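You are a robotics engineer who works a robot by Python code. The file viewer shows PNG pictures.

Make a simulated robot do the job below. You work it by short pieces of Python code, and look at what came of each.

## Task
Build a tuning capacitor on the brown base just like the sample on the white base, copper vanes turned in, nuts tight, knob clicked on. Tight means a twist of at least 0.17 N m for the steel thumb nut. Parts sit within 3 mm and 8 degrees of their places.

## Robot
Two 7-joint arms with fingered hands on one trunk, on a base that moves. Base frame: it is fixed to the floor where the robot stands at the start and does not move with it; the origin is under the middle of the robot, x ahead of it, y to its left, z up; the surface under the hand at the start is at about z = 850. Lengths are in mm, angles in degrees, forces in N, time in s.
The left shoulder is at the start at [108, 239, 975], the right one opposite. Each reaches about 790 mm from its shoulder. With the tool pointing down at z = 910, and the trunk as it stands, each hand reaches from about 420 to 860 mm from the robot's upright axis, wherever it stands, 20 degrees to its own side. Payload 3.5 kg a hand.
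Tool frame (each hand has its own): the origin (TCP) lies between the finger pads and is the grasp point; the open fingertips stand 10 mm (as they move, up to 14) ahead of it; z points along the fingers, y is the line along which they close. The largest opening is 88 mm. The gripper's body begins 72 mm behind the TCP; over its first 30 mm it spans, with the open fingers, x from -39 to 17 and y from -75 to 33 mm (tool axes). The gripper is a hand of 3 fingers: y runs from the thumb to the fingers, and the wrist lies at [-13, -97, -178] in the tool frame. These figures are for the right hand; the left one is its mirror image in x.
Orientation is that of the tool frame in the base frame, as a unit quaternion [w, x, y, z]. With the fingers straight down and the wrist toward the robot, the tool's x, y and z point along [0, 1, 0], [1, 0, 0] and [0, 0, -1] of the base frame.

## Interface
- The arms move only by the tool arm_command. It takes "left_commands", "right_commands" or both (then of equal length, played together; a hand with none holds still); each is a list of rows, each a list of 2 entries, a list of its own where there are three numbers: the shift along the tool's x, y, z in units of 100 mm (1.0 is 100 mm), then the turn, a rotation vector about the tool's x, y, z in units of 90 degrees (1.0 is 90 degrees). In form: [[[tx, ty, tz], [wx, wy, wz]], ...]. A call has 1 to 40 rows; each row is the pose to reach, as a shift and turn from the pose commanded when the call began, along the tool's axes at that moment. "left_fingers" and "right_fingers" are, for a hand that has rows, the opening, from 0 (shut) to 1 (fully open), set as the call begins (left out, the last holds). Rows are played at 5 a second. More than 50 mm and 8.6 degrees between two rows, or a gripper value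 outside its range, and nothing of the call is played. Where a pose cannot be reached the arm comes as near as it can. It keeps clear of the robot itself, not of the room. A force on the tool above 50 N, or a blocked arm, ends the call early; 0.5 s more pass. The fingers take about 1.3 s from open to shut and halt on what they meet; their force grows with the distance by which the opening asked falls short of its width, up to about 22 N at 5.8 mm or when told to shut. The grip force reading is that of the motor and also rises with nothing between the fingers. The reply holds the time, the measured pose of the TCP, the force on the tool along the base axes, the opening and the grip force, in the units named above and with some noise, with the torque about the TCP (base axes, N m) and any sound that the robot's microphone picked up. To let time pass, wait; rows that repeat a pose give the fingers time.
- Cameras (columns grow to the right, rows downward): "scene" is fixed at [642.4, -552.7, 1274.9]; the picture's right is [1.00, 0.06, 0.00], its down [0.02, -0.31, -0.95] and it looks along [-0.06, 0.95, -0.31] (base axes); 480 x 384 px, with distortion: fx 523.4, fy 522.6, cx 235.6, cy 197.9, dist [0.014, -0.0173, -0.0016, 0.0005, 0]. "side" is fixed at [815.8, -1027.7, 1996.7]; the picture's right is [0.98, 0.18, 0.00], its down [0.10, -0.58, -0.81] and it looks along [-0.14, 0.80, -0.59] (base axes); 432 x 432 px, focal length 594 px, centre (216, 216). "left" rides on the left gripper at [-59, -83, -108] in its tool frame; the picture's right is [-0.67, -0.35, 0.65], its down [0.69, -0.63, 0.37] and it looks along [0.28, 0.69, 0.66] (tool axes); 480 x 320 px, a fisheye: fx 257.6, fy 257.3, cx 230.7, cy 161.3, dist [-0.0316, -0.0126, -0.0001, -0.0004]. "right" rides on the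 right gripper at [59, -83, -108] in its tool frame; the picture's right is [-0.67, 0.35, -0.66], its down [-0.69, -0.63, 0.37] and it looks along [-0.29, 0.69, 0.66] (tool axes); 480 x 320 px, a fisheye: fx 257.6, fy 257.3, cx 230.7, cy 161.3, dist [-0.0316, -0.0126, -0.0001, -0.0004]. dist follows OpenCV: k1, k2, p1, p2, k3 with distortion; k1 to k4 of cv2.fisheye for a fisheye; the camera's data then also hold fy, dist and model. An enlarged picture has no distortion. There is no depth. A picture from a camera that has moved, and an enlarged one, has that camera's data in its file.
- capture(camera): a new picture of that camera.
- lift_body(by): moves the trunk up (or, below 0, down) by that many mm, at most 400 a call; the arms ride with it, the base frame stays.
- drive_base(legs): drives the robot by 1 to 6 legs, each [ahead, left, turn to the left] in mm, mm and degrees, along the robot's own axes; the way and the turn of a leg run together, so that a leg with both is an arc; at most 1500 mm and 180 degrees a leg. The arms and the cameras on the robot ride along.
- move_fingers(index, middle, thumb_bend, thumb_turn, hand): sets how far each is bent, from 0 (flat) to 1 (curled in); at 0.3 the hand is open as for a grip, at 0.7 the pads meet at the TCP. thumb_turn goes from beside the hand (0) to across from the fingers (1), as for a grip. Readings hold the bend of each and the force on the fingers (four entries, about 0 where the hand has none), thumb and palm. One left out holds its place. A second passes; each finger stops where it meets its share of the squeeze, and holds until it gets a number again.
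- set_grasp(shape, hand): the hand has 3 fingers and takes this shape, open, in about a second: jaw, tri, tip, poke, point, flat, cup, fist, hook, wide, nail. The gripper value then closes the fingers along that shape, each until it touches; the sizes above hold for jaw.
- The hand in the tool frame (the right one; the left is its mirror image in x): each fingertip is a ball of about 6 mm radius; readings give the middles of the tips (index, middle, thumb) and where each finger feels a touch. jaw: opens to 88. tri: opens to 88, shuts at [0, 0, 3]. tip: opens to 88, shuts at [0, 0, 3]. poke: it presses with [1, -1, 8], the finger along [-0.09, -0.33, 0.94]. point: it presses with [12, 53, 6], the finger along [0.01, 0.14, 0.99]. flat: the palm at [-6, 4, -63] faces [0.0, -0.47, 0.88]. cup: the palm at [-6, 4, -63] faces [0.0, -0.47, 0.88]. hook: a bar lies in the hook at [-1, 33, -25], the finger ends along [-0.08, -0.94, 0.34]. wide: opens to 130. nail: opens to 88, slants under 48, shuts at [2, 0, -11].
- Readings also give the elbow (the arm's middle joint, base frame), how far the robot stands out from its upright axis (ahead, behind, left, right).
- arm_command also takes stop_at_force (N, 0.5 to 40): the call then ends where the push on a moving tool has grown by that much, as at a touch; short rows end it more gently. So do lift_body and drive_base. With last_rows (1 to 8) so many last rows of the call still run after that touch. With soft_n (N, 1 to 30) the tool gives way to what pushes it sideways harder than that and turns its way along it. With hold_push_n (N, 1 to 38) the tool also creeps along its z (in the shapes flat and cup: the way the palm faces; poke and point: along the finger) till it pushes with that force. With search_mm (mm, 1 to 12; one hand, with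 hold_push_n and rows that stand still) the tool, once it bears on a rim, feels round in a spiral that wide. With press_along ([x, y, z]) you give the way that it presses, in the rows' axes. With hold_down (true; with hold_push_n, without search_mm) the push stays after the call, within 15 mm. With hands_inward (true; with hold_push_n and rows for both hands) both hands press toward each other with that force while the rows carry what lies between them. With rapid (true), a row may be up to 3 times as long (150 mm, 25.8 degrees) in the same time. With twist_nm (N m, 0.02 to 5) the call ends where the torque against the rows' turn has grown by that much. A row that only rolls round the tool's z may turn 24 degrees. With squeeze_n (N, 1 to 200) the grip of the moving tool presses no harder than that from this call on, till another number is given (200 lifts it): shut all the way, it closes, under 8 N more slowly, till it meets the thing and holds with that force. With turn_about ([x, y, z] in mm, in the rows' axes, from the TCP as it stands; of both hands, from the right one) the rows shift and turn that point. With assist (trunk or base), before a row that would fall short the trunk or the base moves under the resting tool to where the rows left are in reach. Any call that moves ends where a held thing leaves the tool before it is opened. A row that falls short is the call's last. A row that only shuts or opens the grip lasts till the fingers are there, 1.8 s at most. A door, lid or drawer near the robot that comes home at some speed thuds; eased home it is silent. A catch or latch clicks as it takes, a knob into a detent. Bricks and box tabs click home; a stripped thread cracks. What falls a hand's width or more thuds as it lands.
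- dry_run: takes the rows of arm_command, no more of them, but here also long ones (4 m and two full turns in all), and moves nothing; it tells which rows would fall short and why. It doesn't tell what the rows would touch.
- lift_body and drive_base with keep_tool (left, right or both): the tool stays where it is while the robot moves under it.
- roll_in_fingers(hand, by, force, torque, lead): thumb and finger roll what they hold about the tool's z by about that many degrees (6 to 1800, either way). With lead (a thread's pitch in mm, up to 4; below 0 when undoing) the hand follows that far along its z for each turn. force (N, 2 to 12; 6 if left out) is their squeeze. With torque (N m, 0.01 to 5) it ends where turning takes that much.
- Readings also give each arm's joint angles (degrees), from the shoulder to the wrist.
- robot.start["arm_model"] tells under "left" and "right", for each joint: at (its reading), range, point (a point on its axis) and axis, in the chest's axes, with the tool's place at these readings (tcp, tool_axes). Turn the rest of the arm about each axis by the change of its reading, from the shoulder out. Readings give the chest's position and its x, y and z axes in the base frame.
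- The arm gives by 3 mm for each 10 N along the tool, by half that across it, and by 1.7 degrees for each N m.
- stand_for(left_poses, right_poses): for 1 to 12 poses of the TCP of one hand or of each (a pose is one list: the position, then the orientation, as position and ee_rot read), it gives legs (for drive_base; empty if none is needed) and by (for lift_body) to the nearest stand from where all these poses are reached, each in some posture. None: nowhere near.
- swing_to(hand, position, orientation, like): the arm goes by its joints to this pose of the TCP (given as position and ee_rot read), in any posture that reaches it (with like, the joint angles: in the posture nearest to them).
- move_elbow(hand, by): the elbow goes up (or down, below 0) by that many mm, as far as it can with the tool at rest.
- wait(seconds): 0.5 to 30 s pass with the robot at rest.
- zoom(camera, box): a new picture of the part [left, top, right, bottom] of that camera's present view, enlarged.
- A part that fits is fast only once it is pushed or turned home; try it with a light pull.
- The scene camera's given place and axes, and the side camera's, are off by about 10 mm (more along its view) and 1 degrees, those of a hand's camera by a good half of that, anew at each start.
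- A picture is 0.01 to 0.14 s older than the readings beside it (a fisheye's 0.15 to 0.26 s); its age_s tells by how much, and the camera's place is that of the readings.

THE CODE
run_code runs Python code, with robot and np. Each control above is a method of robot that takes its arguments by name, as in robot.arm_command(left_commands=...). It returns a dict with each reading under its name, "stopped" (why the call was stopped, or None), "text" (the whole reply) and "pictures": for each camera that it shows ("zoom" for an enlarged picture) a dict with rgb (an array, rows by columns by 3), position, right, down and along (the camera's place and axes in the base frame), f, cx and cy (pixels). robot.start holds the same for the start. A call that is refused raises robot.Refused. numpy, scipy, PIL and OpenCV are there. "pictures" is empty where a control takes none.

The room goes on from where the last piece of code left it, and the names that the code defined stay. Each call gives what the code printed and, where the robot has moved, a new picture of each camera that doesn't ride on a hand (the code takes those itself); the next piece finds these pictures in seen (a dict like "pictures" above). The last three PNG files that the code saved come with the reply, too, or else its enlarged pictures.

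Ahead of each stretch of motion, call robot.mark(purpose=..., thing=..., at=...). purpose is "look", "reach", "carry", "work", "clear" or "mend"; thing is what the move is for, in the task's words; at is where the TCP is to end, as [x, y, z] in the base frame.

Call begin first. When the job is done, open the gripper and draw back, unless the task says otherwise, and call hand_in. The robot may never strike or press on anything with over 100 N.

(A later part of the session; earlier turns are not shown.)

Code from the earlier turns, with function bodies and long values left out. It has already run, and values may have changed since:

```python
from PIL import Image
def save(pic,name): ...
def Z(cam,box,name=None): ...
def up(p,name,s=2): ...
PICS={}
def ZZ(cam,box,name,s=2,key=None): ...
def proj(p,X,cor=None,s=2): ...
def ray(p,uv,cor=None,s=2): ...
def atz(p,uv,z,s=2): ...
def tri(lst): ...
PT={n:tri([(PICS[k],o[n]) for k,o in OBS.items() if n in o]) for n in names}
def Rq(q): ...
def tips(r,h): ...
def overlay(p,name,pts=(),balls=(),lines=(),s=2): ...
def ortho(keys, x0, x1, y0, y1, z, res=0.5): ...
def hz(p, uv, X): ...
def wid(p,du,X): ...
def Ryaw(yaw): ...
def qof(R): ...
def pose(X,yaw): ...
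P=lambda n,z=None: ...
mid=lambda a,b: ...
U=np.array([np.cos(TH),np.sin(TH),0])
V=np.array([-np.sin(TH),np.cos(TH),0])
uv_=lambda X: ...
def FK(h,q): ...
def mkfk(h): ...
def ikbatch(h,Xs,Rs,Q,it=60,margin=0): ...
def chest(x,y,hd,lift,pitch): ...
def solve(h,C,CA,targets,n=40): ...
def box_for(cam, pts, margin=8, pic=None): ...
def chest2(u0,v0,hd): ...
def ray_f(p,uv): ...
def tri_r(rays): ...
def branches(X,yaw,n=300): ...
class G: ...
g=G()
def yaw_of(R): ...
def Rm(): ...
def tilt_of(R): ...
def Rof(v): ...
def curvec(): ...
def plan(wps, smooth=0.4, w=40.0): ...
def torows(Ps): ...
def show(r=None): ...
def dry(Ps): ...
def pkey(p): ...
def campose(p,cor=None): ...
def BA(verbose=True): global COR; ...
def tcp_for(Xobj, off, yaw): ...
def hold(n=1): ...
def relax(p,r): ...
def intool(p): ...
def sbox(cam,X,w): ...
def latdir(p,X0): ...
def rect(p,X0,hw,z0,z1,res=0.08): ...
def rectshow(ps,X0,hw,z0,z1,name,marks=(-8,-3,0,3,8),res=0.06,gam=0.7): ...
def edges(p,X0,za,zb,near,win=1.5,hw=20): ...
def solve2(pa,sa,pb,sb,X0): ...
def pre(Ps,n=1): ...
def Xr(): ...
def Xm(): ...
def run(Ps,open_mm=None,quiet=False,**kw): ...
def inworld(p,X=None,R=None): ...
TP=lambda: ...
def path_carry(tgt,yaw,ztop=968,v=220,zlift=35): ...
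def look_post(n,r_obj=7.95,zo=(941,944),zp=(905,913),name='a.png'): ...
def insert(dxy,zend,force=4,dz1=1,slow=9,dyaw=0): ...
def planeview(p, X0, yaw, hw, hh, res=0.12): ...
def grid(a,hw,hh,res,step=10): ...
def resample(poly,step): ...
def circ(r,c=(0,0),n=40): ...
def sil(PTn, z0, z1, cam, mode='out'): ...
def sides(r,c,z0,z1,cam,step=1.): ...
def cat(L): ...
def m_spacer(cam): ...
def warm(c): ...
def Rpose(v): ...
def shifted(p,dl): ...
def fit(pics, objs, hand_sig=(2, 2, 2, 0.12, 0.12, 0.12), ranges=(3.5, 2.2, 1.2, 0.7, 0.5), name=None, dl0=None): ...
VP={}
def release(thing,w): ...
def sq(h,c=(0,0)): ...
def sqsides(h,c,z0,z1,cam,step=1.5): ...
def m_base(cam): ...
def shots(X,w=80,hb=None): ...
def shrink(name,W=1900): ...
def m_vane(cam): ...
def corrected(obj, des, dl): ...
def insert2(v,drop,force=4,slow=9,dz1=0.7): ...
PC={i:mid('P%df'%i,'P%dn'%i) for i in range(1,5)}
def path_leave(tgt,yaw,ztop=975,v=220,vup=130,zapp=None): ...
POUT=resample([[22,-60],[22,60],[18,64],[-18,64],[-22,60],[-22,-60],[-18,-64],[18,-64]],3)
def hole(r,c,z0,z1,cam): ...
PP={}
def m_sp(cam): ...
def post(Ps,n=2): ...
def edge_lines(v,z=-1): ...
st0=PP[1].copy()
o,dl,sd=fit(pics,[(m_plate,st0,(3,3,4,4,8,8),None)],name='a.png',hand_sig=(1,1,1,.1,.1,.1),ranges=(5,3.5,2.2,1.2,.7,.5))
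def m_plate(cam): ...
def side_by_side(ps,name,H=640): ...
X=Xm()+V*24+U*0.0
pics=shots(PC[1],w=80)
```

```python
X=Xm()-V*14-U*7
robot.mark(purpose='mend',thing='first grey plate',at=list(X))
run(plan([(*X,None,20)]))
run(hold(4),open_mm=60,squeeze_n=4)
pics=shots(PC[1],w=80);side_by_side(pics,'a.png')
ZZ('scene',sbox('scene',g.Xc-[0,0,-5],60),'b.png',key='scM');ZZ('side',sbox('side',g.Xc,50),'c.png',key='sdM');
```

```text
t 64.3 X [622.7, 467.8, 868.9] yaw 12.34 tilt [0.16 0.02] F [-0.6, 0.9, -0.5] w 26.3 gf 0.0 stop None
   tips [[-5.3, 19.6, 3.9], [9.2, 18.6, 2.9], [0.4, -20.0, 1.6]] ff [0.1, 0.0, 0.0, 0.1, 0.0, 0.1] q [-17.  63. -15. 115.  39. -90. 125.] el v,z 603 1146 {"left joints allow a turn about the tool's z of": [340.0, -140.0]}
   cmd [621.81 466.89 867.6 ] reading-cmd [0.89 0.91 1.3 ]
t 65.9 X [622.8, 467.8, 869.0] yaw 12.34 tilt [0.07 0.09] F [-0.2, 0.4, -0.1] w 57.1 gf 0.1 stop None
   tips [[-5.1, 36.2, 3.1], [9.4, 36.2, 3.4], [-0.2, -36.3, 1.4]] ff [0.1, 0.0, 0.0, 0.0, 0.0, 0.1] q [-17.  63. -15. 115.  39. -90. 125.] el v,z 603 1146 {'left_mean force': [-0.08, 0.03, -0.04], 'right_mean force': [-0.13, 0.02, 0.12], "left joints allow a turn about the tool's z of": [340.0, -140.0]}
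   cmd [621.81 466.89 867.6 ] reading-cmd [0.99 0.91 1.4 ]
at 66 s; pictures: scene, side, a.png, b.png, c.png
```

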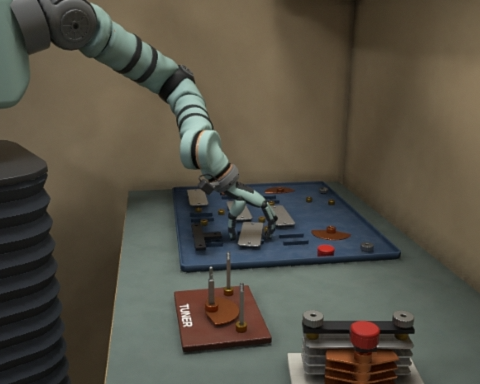

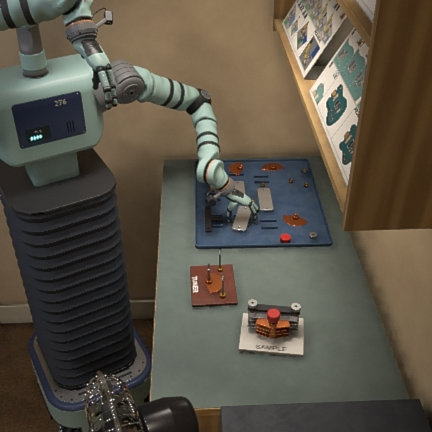

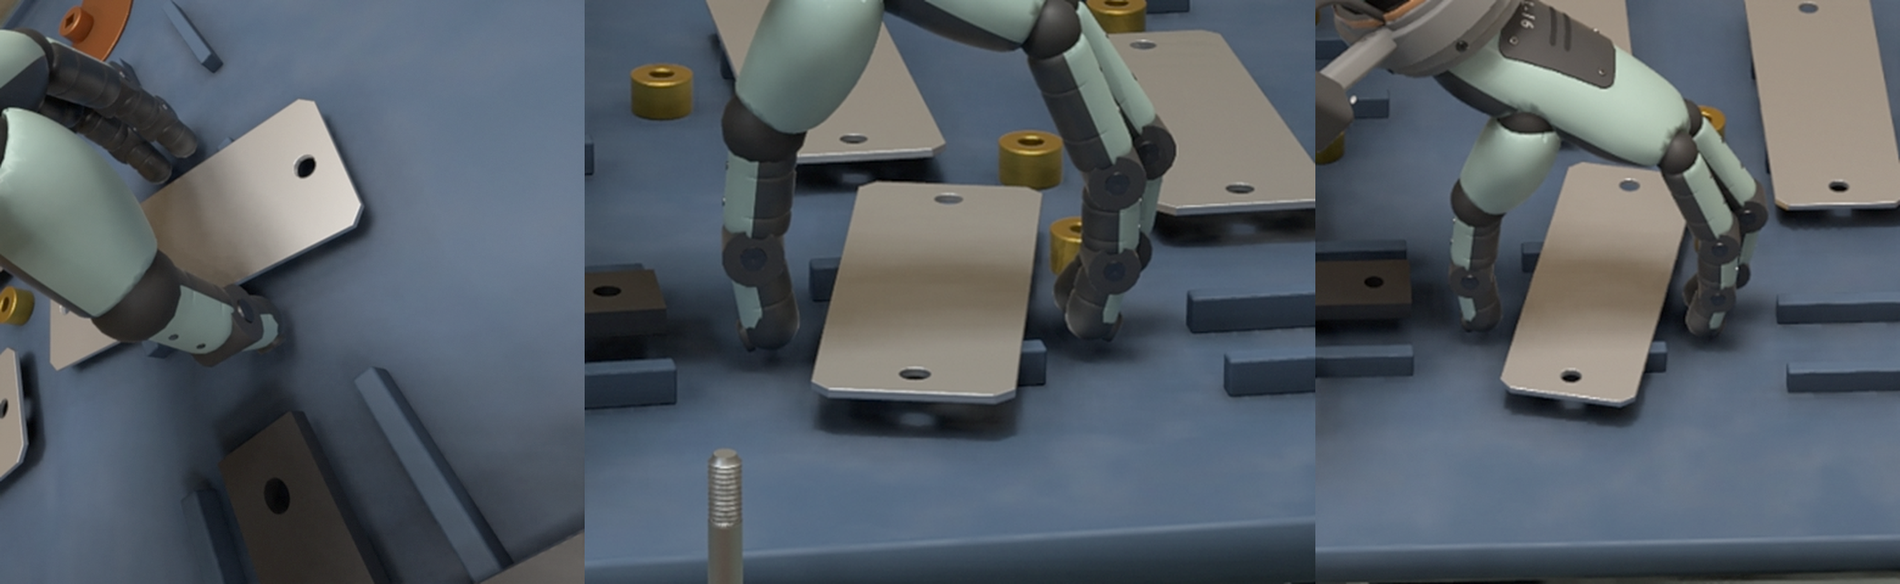

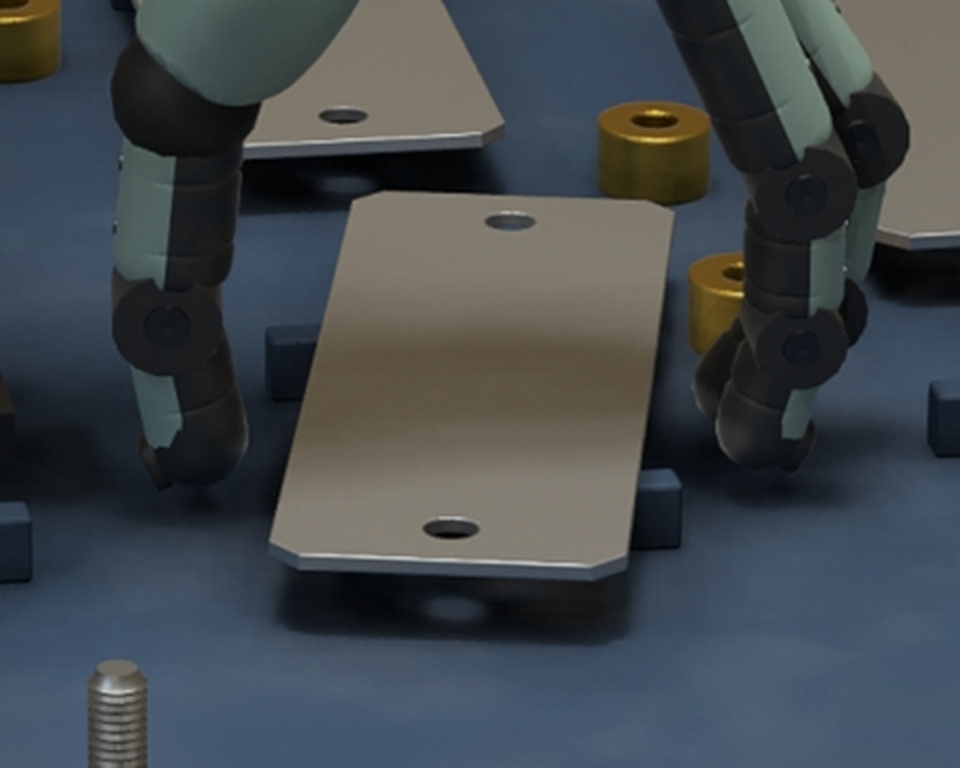

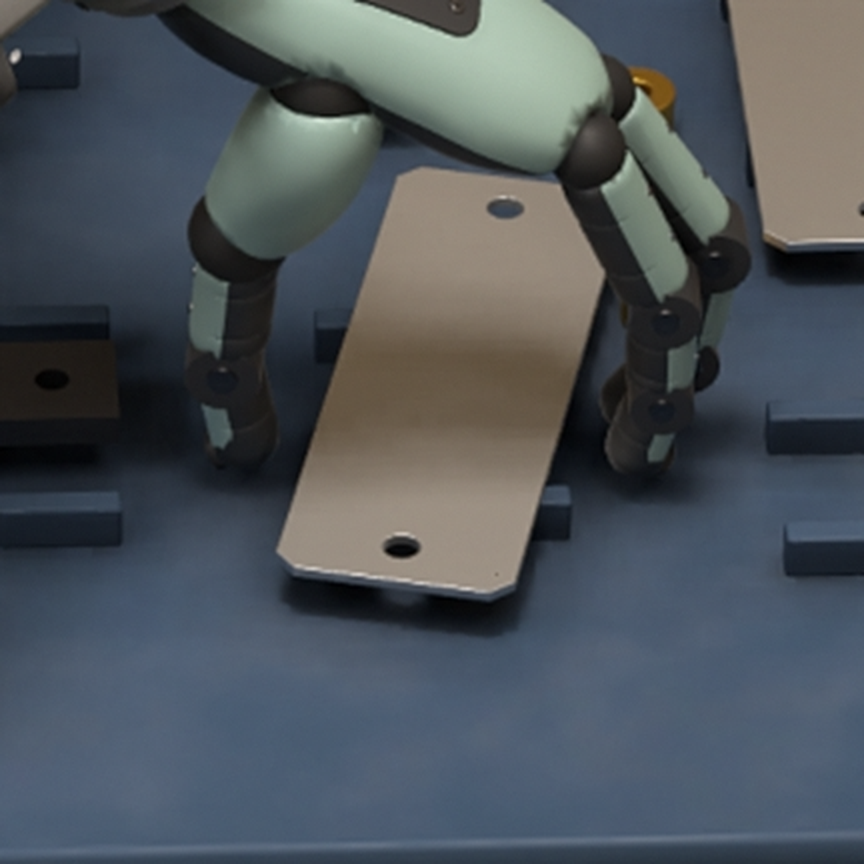

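```python
PT0={k:v.copy() for k,v in PT.items()};PP0={k:v.copy() for k,v in PP.items()};VP0={k:v.copy() for k,v in VP.items()}
def both(X,w=60): return [ZZ('scene',sbox('scene',X,w),None),ZZ('side',sbox('side',X,int(w*0.8)),None)]
sh0=-U*7.5
src=[];dst=[]
for n in('V1','V3','V4'):
    v=VP0[n].copy();v[:3]+=sh0
    o,_,sd=fit(both(v[:3],70),[(m_vane,v,(4,4,.2,3,.5,.5),warm)],ranges=(5,3.5,2.2,1.2,.7,.5));print(n,o[0]-VP0[n],g.fitinfo);src.append(VP0[n][:2]);dst.append(o[0][:2]);VP[n]=o[0]
for i in(2,3,4):
    v=PP0[i].copy();v[:3]+=sh0;v[2]-=0.3
    o,_,sd=fit(both(v[:3],70),[(m_plate,v,(4,4,.1,3,.1,.1),None)],ranges=(5,3.5,2.2,1.2,.7,.5));print(i,o[0]-PP0[i],g.fitinfo);src.append(PP0[i][:2]);dst.append(o[0][:2]);PP[i]=o[0];PP[i][2]=866.85
src=np.array(src);dst=np.array(dst);a=src-src.mean(0);b=dst-dst.mean(0);th=np.arctan2((a[:,0]*b[:,1]-a[:,1]*b[:,0]).sum(),(a*b).sum())
R2=np.array([[np.cos(th),-np.sin(th)],[np.sin(th),np.cos(th)]]);print('tray turn',np.degrees(th),'res',b-a@R2.T)
for n in PT:
    if n[0] in 'SVPBKN': PT[n]=PT0[n].copy();PT[n][:2]=dst.mean(0)+R2@(PT0[n][:2]-src.mean(0))
f=atz(PICS['scM'],(510,221),866.85);n_=atz(PICS['scM'],(451,528),866.85);v=np.array(list((f+n_)/2)+[np.degrees(np.arctan2(*(f-n_)[[1,0]]))-90,0,0])
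o,dl,sd=fit(pics,[(m_plate,v,(2,2,.1,3,.1,.1),None)],name='a.png');shrink('a.png');print(o,dl,g.fitinfo);PP[1]=o[0]
print('plate in tool',(o[0][:3]-g.Xc-dl[:3])@g.Rc,'vs ribs',(o[0][:3]-mid('P1f','P1n'))@U,(o[0][:3]-mid('P1f','P1n'))@V)
for uvs,uvd in(((197,432),(240,429)),((768,419),(644,434))):
    X=tri([(PICS['scM'],uvs),(PICS['sdM'],uvd)]);print(X,(X-g.Xc-dl[:3])@g.Rc)
overlay(PICS['scM'],'b.png',balls=[(t+dl[:3],6.5) for t in TP()])
ph=ZZ('left',[190,130,330,270],None);overlay(intool(ph),'c.png',balls=[(t,6.5) for t in g.r['left_fingertips']])
```

```text
V1 [-5.09 -2.25  0.17 -0.07 -1.14  0.56] [('scene', 0, 89, 105), ('side', 0, 97, 112)]
V3 [-2.16 -1.59 -0.02 -1.01  0.34  0.12] [('scene', 0, 98, 115), ('side', 0, 109, 115)]
V4 [-2.43 -0.1  -0.01 -0.1  -0.43  0.18] [('scene', 0, 1, 4), ('side', 0, 98, 110)]
2 [-4.03 -0.09 -0.29 -0.63  0.06  0.01] [('scene', 0, 83, 104), ('side', 0, 68, 77)]
3 [-4.25 -1.44 -0.31 -0.59  0.1   0.02] [('scene', 0, 103, 111), ('side', 0, 131, 137)]
4 [-2.89  0.66 -0.31 -0.64  0.09  0.02] [('scene', 0, 125, 129), ('side', 0, 21, 32)]
tray turn -0.5855306470721792 res [[-0.03  0.17]
 [-0.04 -0.23]
 [ 0.02  0.07]
 [-0.07  0.25]
 [ 0.   -0.14]
 [ 0.12 -0.12]]
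[array([622.25, 485.05, 866.82,  -2.27,   0.09,  -0.02])] [ 0.03  0.6   2.5   0.08  0.03 -0.05] [('left', 0, 88, 97), ('scene', 0, 139, 140), ('side', 0, 119, 128)]
plate in tool [17.06  4.18  3.27] vs ribs 2.39490430023832 6.312378604433092
[586.35 461.81 866.48] [  2.1  -35.88   3.62]
[659.11 475.88 864.3 ] [ 0.17 38.2   5.8 ]
at 66 s; pictures: a.png, b.png, c.png
```

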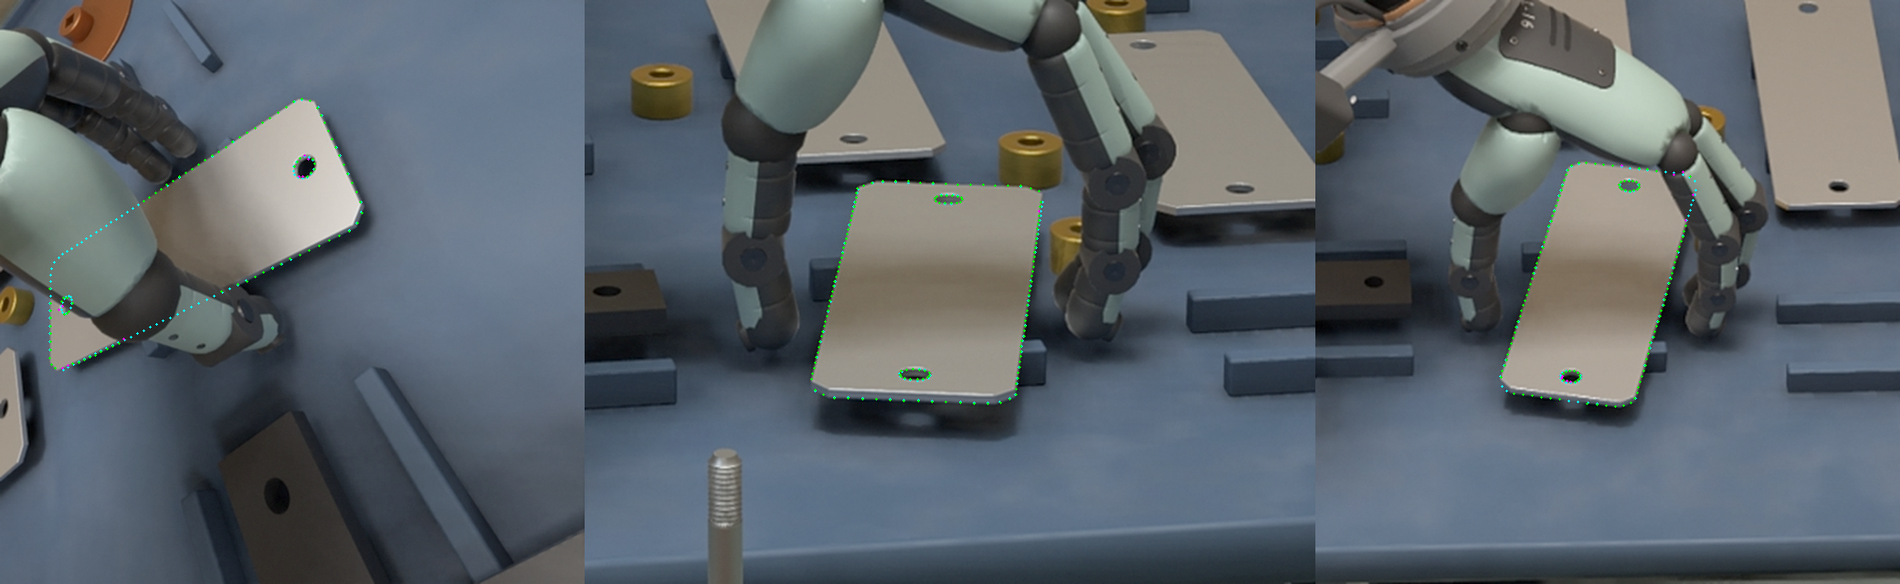

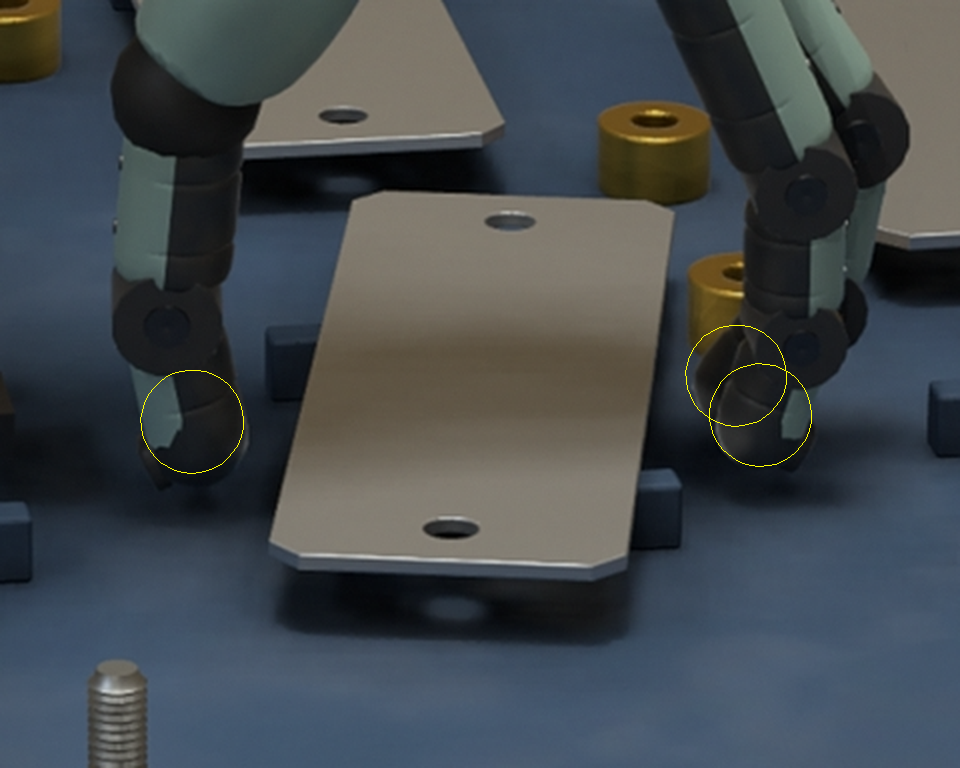

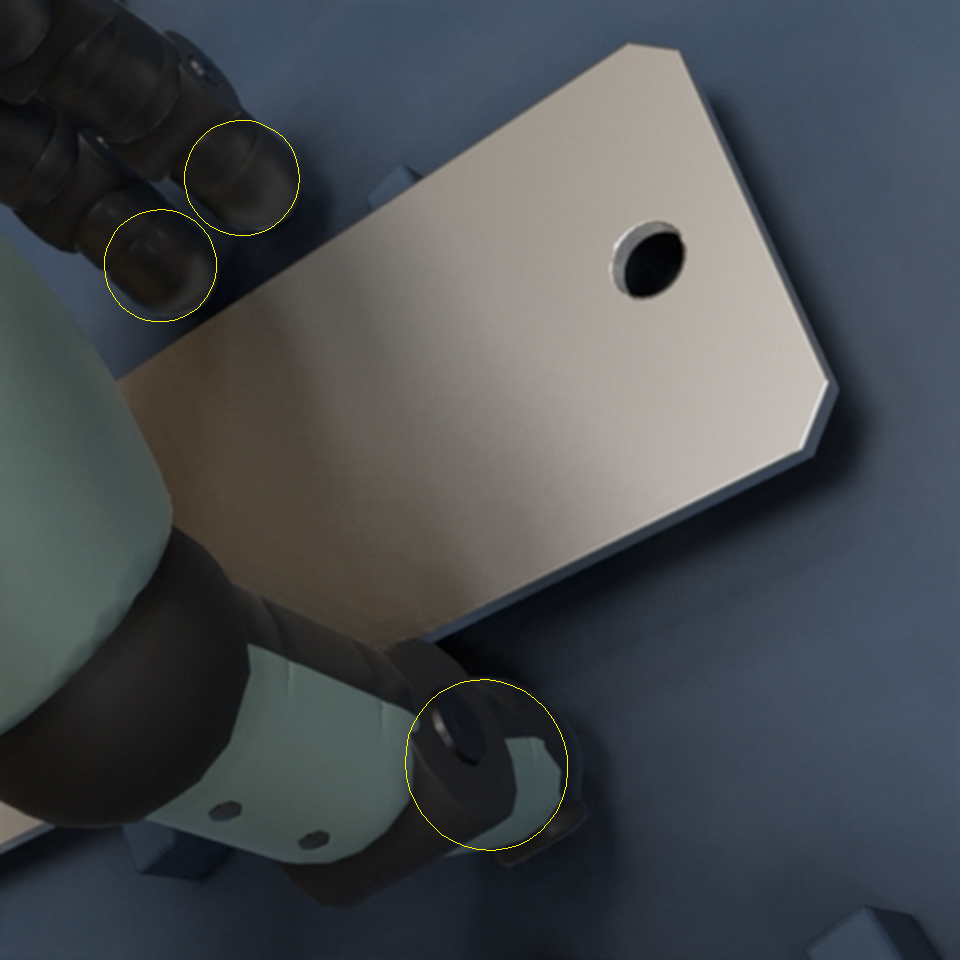

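```python
def tiltfor(yaw,a):
    # lower the thumb against the fingers by a degrees
    x=Ryaw(yaw)[:,0];return tuple(-a*x[:2])
Rt=Rof([0,0,0,3,*tiltfor(3,1.0)]);print('thumb z',(Rt@[0,-28,0])[2])
X=Xm()+Ryaw(3)[:,1]*11.5
robot.mark(purpose='mend',thing='first grey plate',at=list(X))
run(post(plan([(*X,3,15,tiltfor(3,1.0))])))
pics=shots(PC[1],w=80)
v=PP[1].copy();v[0]+=3;v[3]+=4
o,dl,sd=fit(pics,[(m_plate,v,(3,3,.1,4,.1,.1),None)],name='a.png',dl0=dl,ranges=(5,3.5,2.2,1.2,.7,.5));shrink('a.png');print(o,dl,g.fitinfo);PP[1]=o[0]
print('plate in tool',(o[0][:3]-g.Xc-dl[:3])@g.Rc,'vs ribs',(o[0][:3]-mid('P1f','P1n'))@U,(o[0][:3]-mid('P1f','P1n'))@V)
```

```text
thumb z -0.4886673802439383
t 67.6 X [633.7, 467.9, 867.1] yaw 3.24 tilt [ 0.11 -0.89] F [-0.1, -0.8, 0.1] w 57.2 gf 0.0 stop None
   tips [[-5.1, 36.2, 3.1], [9.4, 36.2, 3.4], [-0.2, -36.3, 1.4]] ff [0.1, 0.0, 0.1, 0.0, 0.0, 0.1] q [-18.  67. -17. 113.  35. -78. 116.] el v,z 608 1167 {'left_mean force': [-0.03, -0.04, 0.06], 'right_mean force': [-0.14, 0.0, 0.16], "left joints allow a turn about the tool's z of": [330.0, -150.0]}
   cmd [633.3  467.49 867.6 ] reading-cmd [ 0.4   0.41 -0.5 ]
[array([625.52, 486.19, 866.8 ,   0.84,   0.12,  -0.02])] [-0.24 -0.71  1.89  0.05  0.04 -0.02] [('left', 0, 96, 109), ('scene', 0, 138, 140), ('side', 0, 118, 128)]
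plate in tool [19.77 -6.55  2.57] vs ribs 5.8362945472354815 6.717782219017259
at 68 s; pictures: scene, side, a.png
```

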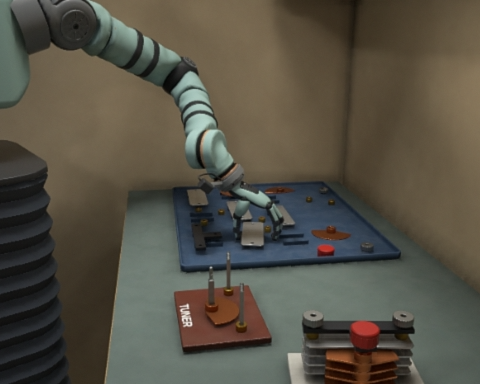

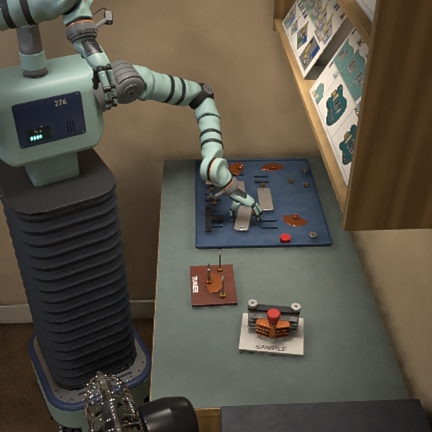

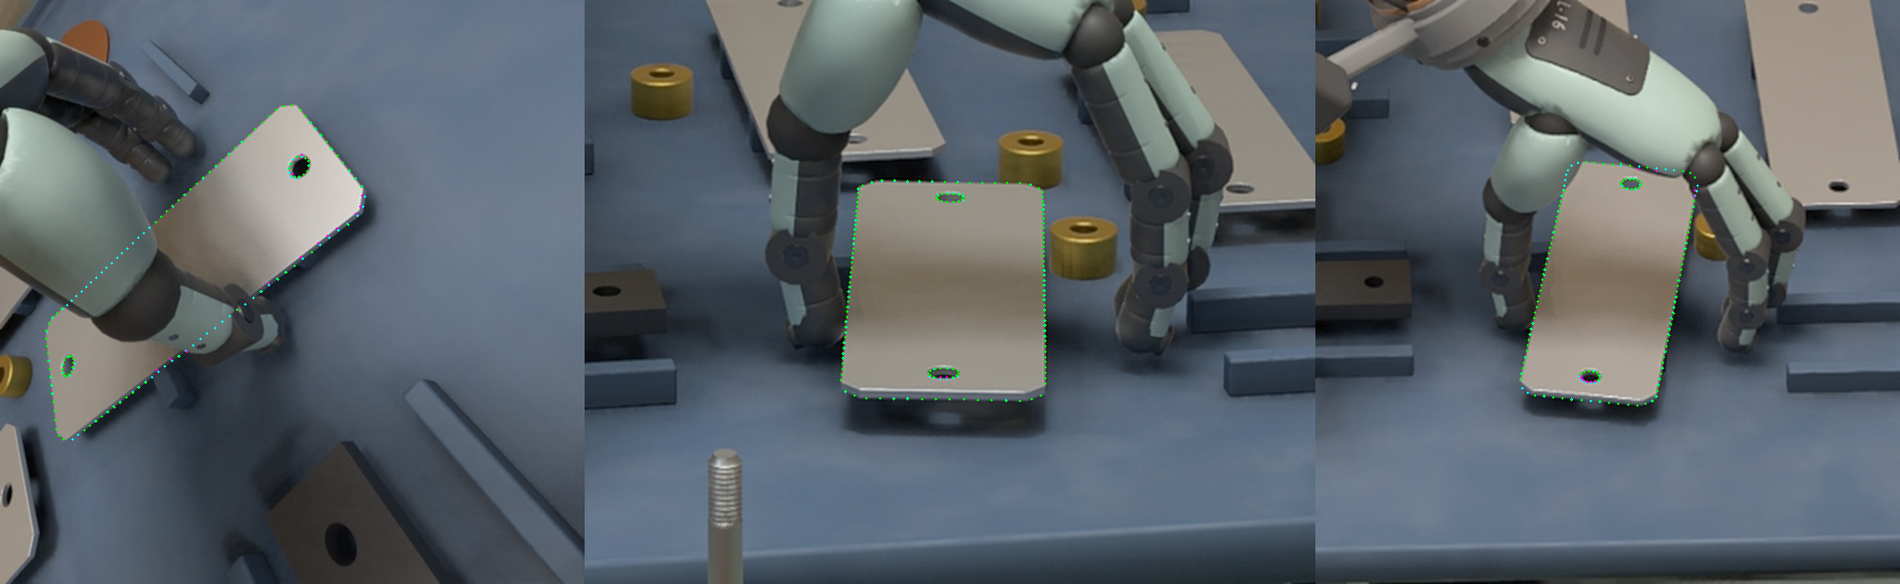

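```python
def grip_pose(v,off,ztop,dl,tilt=1.0):
    yw=v[3];tl=tiltfor(yw,tilt);X=v[:3]-Ryaw(yw)@[off[0],off[1],ztop]-dl[:3];return np.array([*X,yw,*tl])
gp=grip_pose(PP[1],(19,0),2.9,dl);print(gp,curvec())
robot.mark(purpose='reach',thing='first grey plate',at=list(gp[:3]))
run(post(plan([(*gp[:4],15,gp[4:])])),open_mm=52,squeeze_n=4)
def plate_state(v,name='a.png',sig=(3,3,2,4,4,4),w=80,**k):
    global dl
    pics=shots(v[:3],w=w)
    o,dl,sd=fit(pics,[(m_plate,v,sig,None)],name=name,dl0=dl,**k);shrink(name);print('plate',o[0],'hand',dl[:3],g.fitinfo)
    print('   in tool',(o[0][:3]-g.Xc-dl[:3])@g.Rc);return o[0]
PP[1]=plate_state(PP[1],sig=(1,1,.1,2,.1,.1))
psc=ZZ('scene',sbox('scene',g.Xc-[0,0,0],50),None);overlay(psc,'b.png',balls=[(t+dl[:3],6.3) for t in TP()],lines=edge_lines(PP[1]))
```

```text
[626.04 467.89 867.81   0.84   0.01  -1.  ] [633.3  467.49 867.6    3.     0.05  -1.  ]
t 69.1 X [626.5, 467.9, 867.6] yaw 0.97 tilt [ 0.25 -1.05] F [0.1, 0.8, -0.6] w 51.3 gf 0.1 stop None
   tips [[-5.2, 31.6, 2.4], [8.9, 31.9, 2.9], [0.1, -33.4, 1.8]] ff [0.1, 0.0, 0.1, 0.0, 0.1, 0.0] q [-19.  67. -17. 114.  33. -77. 116.] el v,z 617 1168 {'left_mean force': [0.17, 0.12, 0.47], 'right_mean force': [0.28, -0.36, 0.08], "left joints allow a turn about the tool's z of": [330.0, -160.0]}
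   cmd [626.04 467.89 867.81] reading-cmd [ 0.46  0.01 -0.21]
plate [627.57 486.71 866.82   3.14   0.13  -0.07] hand [-0.22 -0.65  1.13] [('left', 0, 105, 110), ('scene', 0, 138, 140), ('side', 0, 114, 126)]
   in tool [19.44  2.    2.15]
at 69 s; pictures: scene, side, a.png, b.png
```

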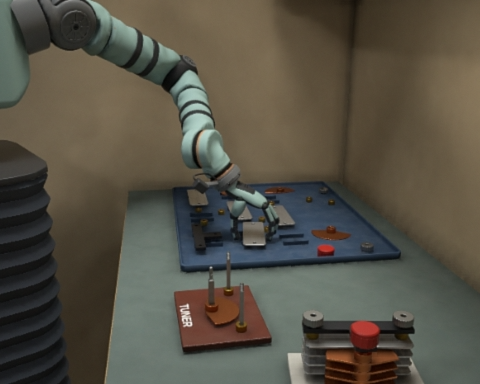

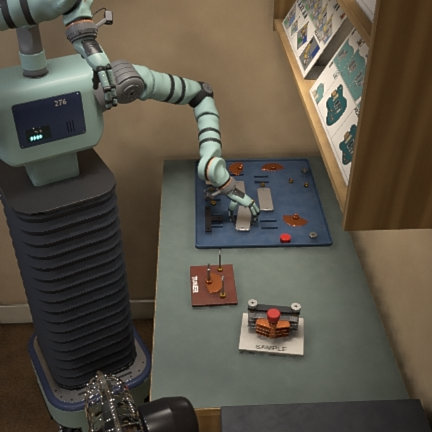

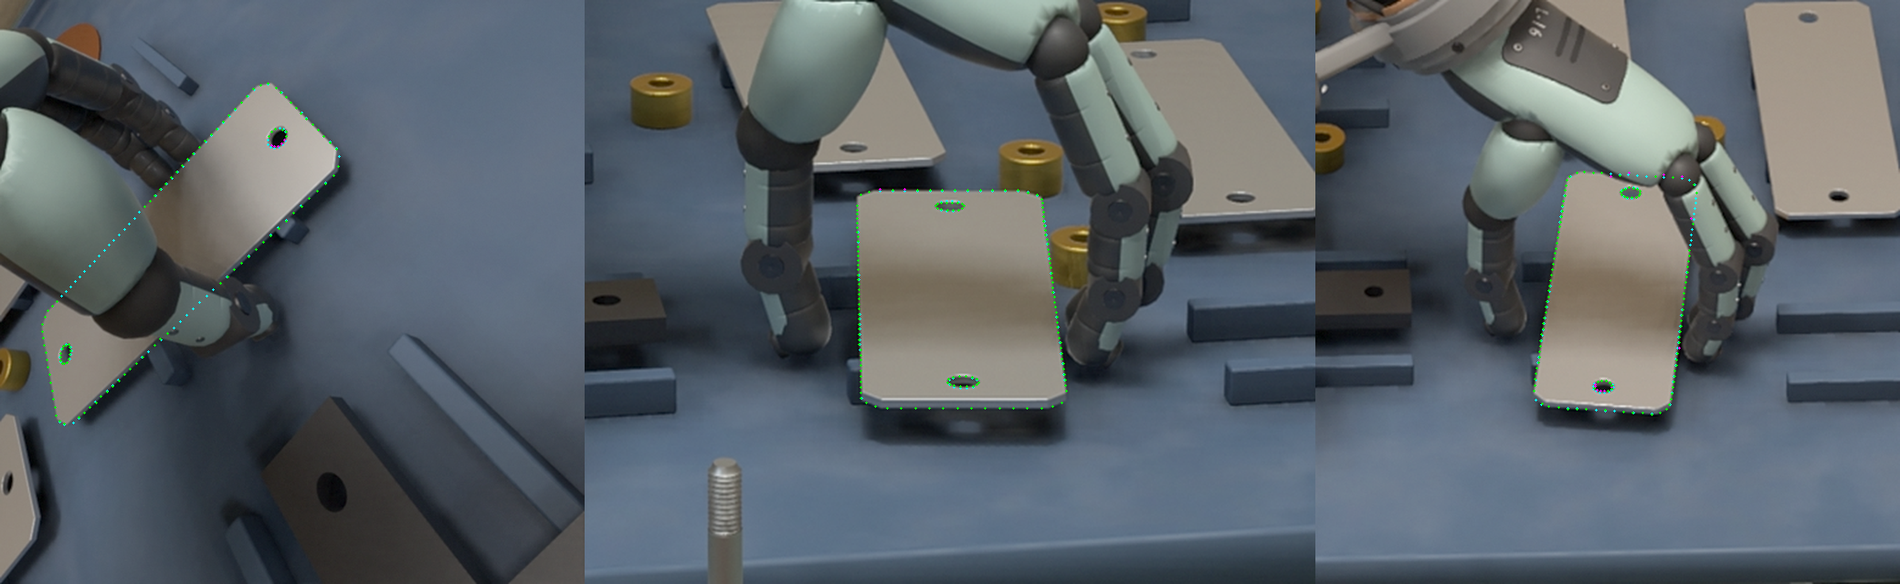

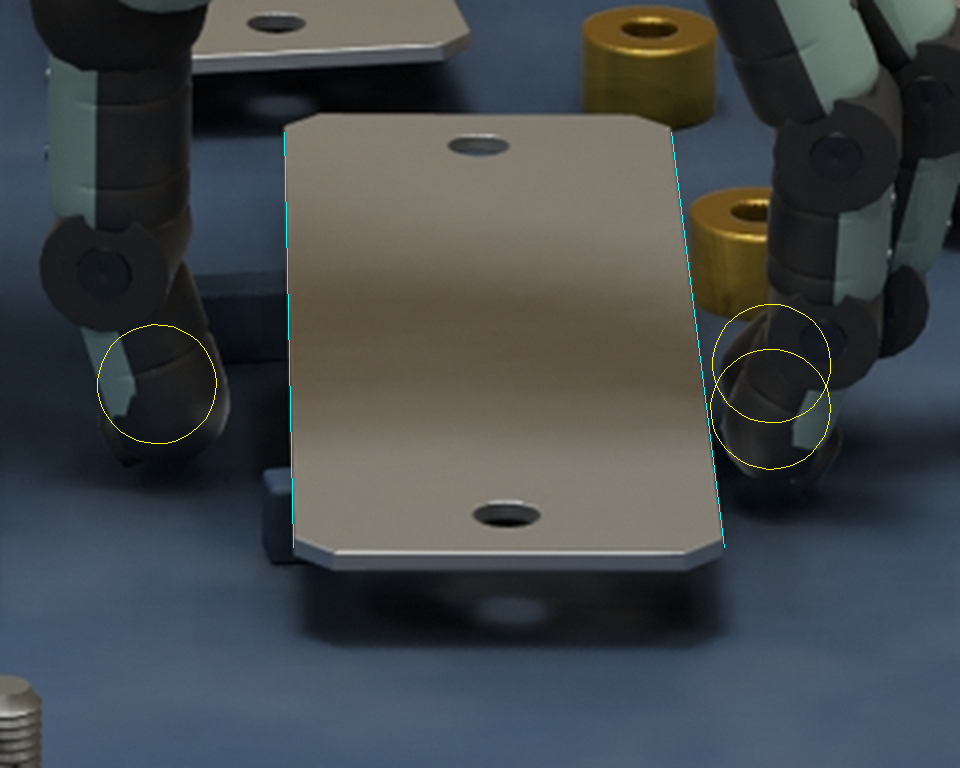

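```python
gp=grip_pose(PP[1],(19,-0.4),2.9,dl,tilt=0.6);print(gp-curvec())
run(plan([(*gp[:4],10,gp[4:])],smooth=0.2))
run(hold(5),open_mm=41,squeeze_n=4)
PP[1]=plate_state(PP[1])
psc=ZZ('scene',sbox('scene',g.Xc-[0,0,0],50),None);overlay(psc,'b.png',balls=[(t+dl[:3],6.3) for t in TP()],lines=edge_lines(PP[1]))
ZZ('left',[190,130,330,270],'c.png');
```

```text
[3.19 0.51 0.78 2.3  0.02 0.4 ]
t 69.9 X [629.7, 468.9, 867.9] yaw 2.91 tilt [ 0.43 -0.88] F [0.6, 0.0, 0.2] w 51.3 gf 0.1 stop None
   tips [[-5.2, 31.6, 2.4], [8.9, 31.9, 2.9], [0.1, -33.4, 1.8]] ff [0.0, 0.0, 0.0, 0.0, 0.0, 0.1] q [-18.  68. -17. 114.  35. -78. 117.] el v,z 607 1169 {"left joints allow a turn about the tool's z of": [330.0, -150.0]}
   cmd [629.23 468.41 868.59] reading-cmd [ 0.47  0.49 -0.69]
t 71.6 X [629.9, 468.9, 868.3] yaw 2.91 tilt [ 0.43 -0.88] F [1.0, -0.6, 0.0] w 41.6 gf 1.1 stop None
   tips [[-5.1, 27.3, 4.5], [8.8, 27.4, 3.4], [-0.5, -28.3, 3.3]] ff [0.9, 0.5, 0.1, 0.1, 1.2, 0.0] q [-18.  68. -17. 114.  35. -78. 117.] el v,z 608 1167 {'left_mean force': [0.17, -0.19, 0.19], 'left_touch': [[-4.2, 22.1, 3.4], [9.0, 22.3, 2.9], [-0.7, -22.0, 2.8]], 'right_mean force': [-0.13, 0.1, 0.01], "left joints allow a turn about the tool's z of": [330.0, -150.0]}
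   cmd [629.23 468.41 868.59] reading-cmd [ 0.67  0.49 -0.29]
plate [628.78 486.57 866.92   3.38   0.12  -0.06] hand [ 0.28 -0.29  1.7 ] [('left', 0, 102, 109), ('scene', 0, 134, 139), ('side', 0, 116, 129)]
   in tool [18.46  0.25  3.37]
at 72 s; pictures: scene, side, a.png, b.png, c.png
```

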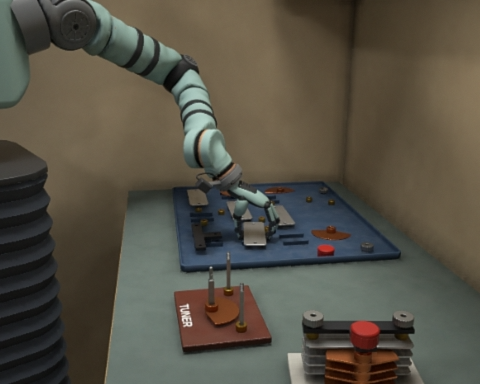

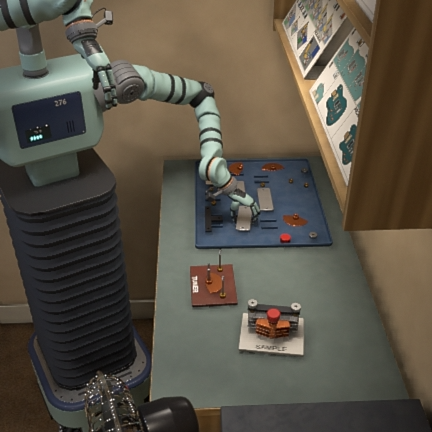

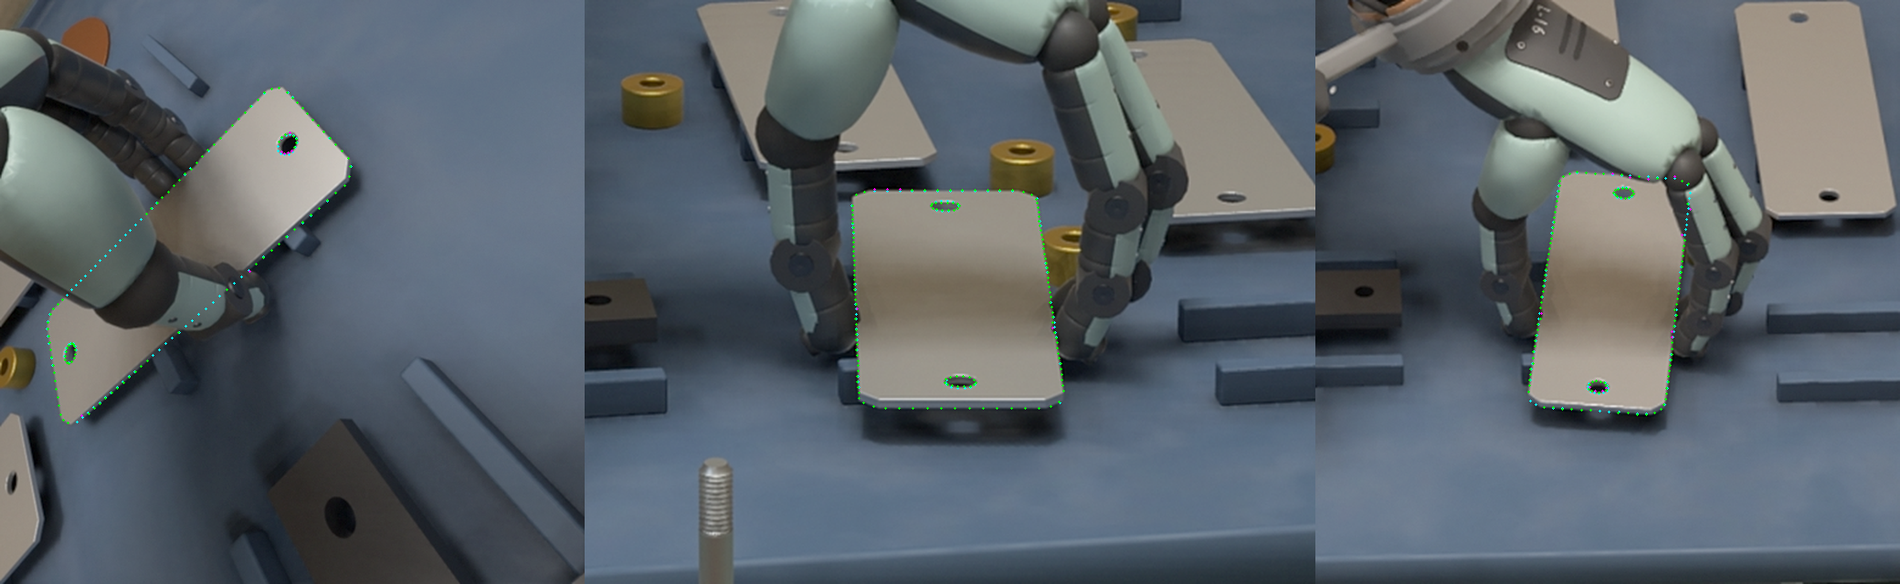

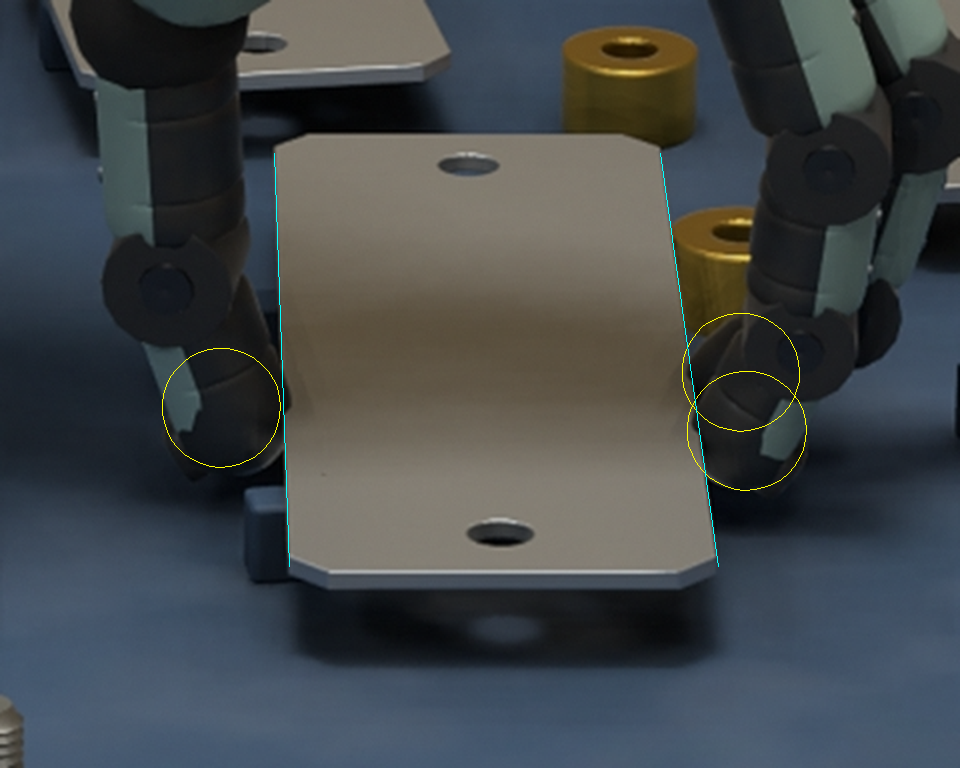

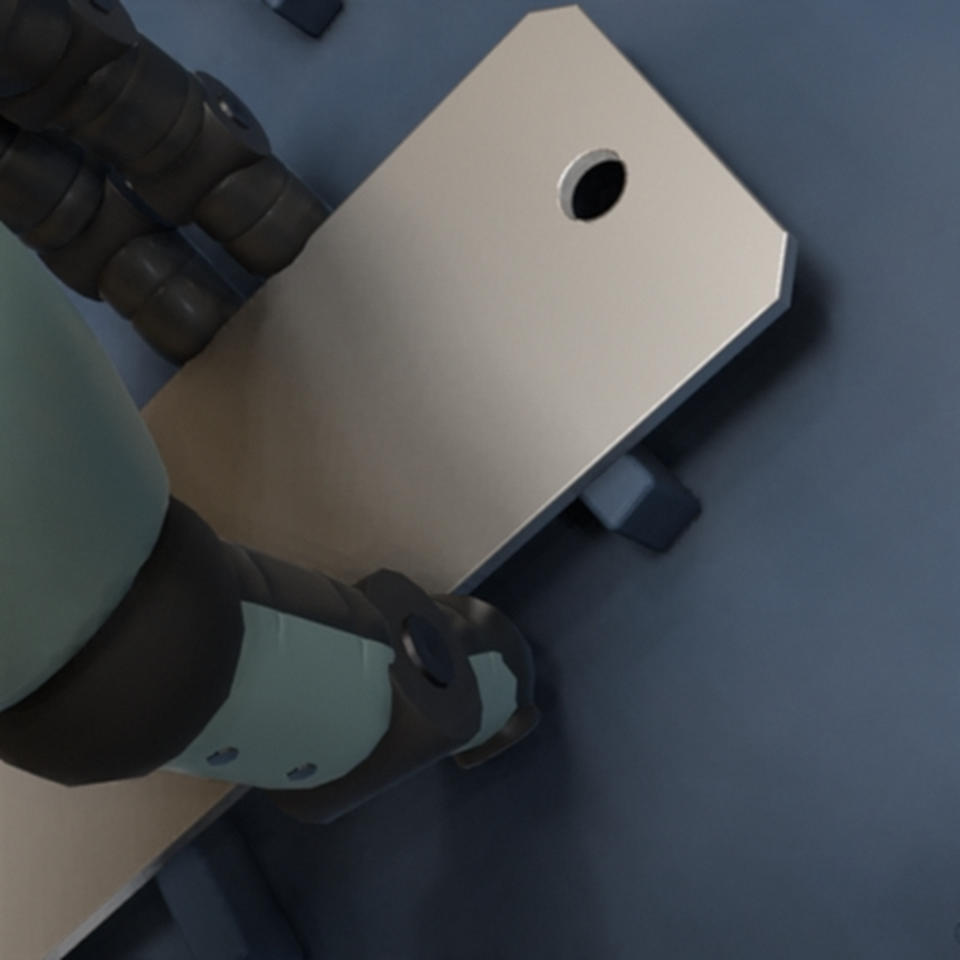

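```python
run(hold(4),open_mm=37.8,squeeze_n=4)
PP[1]=plate_state(PP[1])
psc=ZZ('scene',sbox('scene',g.Xc-[0,0,0],50),None);overlay(psc,'b.png',balls=[(t+dl[:3],6.3) for t in TP()],lines=edge_lines(PP[1]))
```

```text
t 72.6 X [629.8, 468.9, 868.2] yaw 2.91 tilt [ 0.43 -0.88] F [0.4, -0.1, -0.4] w 40.9 gf 4.1 stop None
   tips [[-5.5, 26.2, 2.9], [8.8, 27.4, 3.4], [0.2, -27.3, 2.5]] ff [2.5, 1.2, 0.1, 0.0, 3.6, 0.1] q [-18.  68. -17. 114.  35. -78. 117.] el v,z 608 1167 {'left_mean force': [0.0, -0.12, 0.16], 'left_touch': [[-5.2, 22.6, 3.3], [9.2, 21.5, 3.2], [-0.5, -21.8, 2.7]], 'right_mean force': [-0.1, 0.16, -0.1], "left joints allow a turn about the tool's z of": [330.0, -150.0]}
   cmd [629.23 468.41 868.59] reading-cmd [ 0.57  0.49 -0.39]
plate [628.86 486.5  867.02   4.09   0.03   0.15] hand [ 0.33 -0.3   1.5 ] [('left', 0, 100, 112), ('scene', 0, 126, 133), ('side', 0, 114, 127)]
   in tool [18.4   0.26  3.08]
at 73 s; pictures: scene, side, a.png, b.png
```

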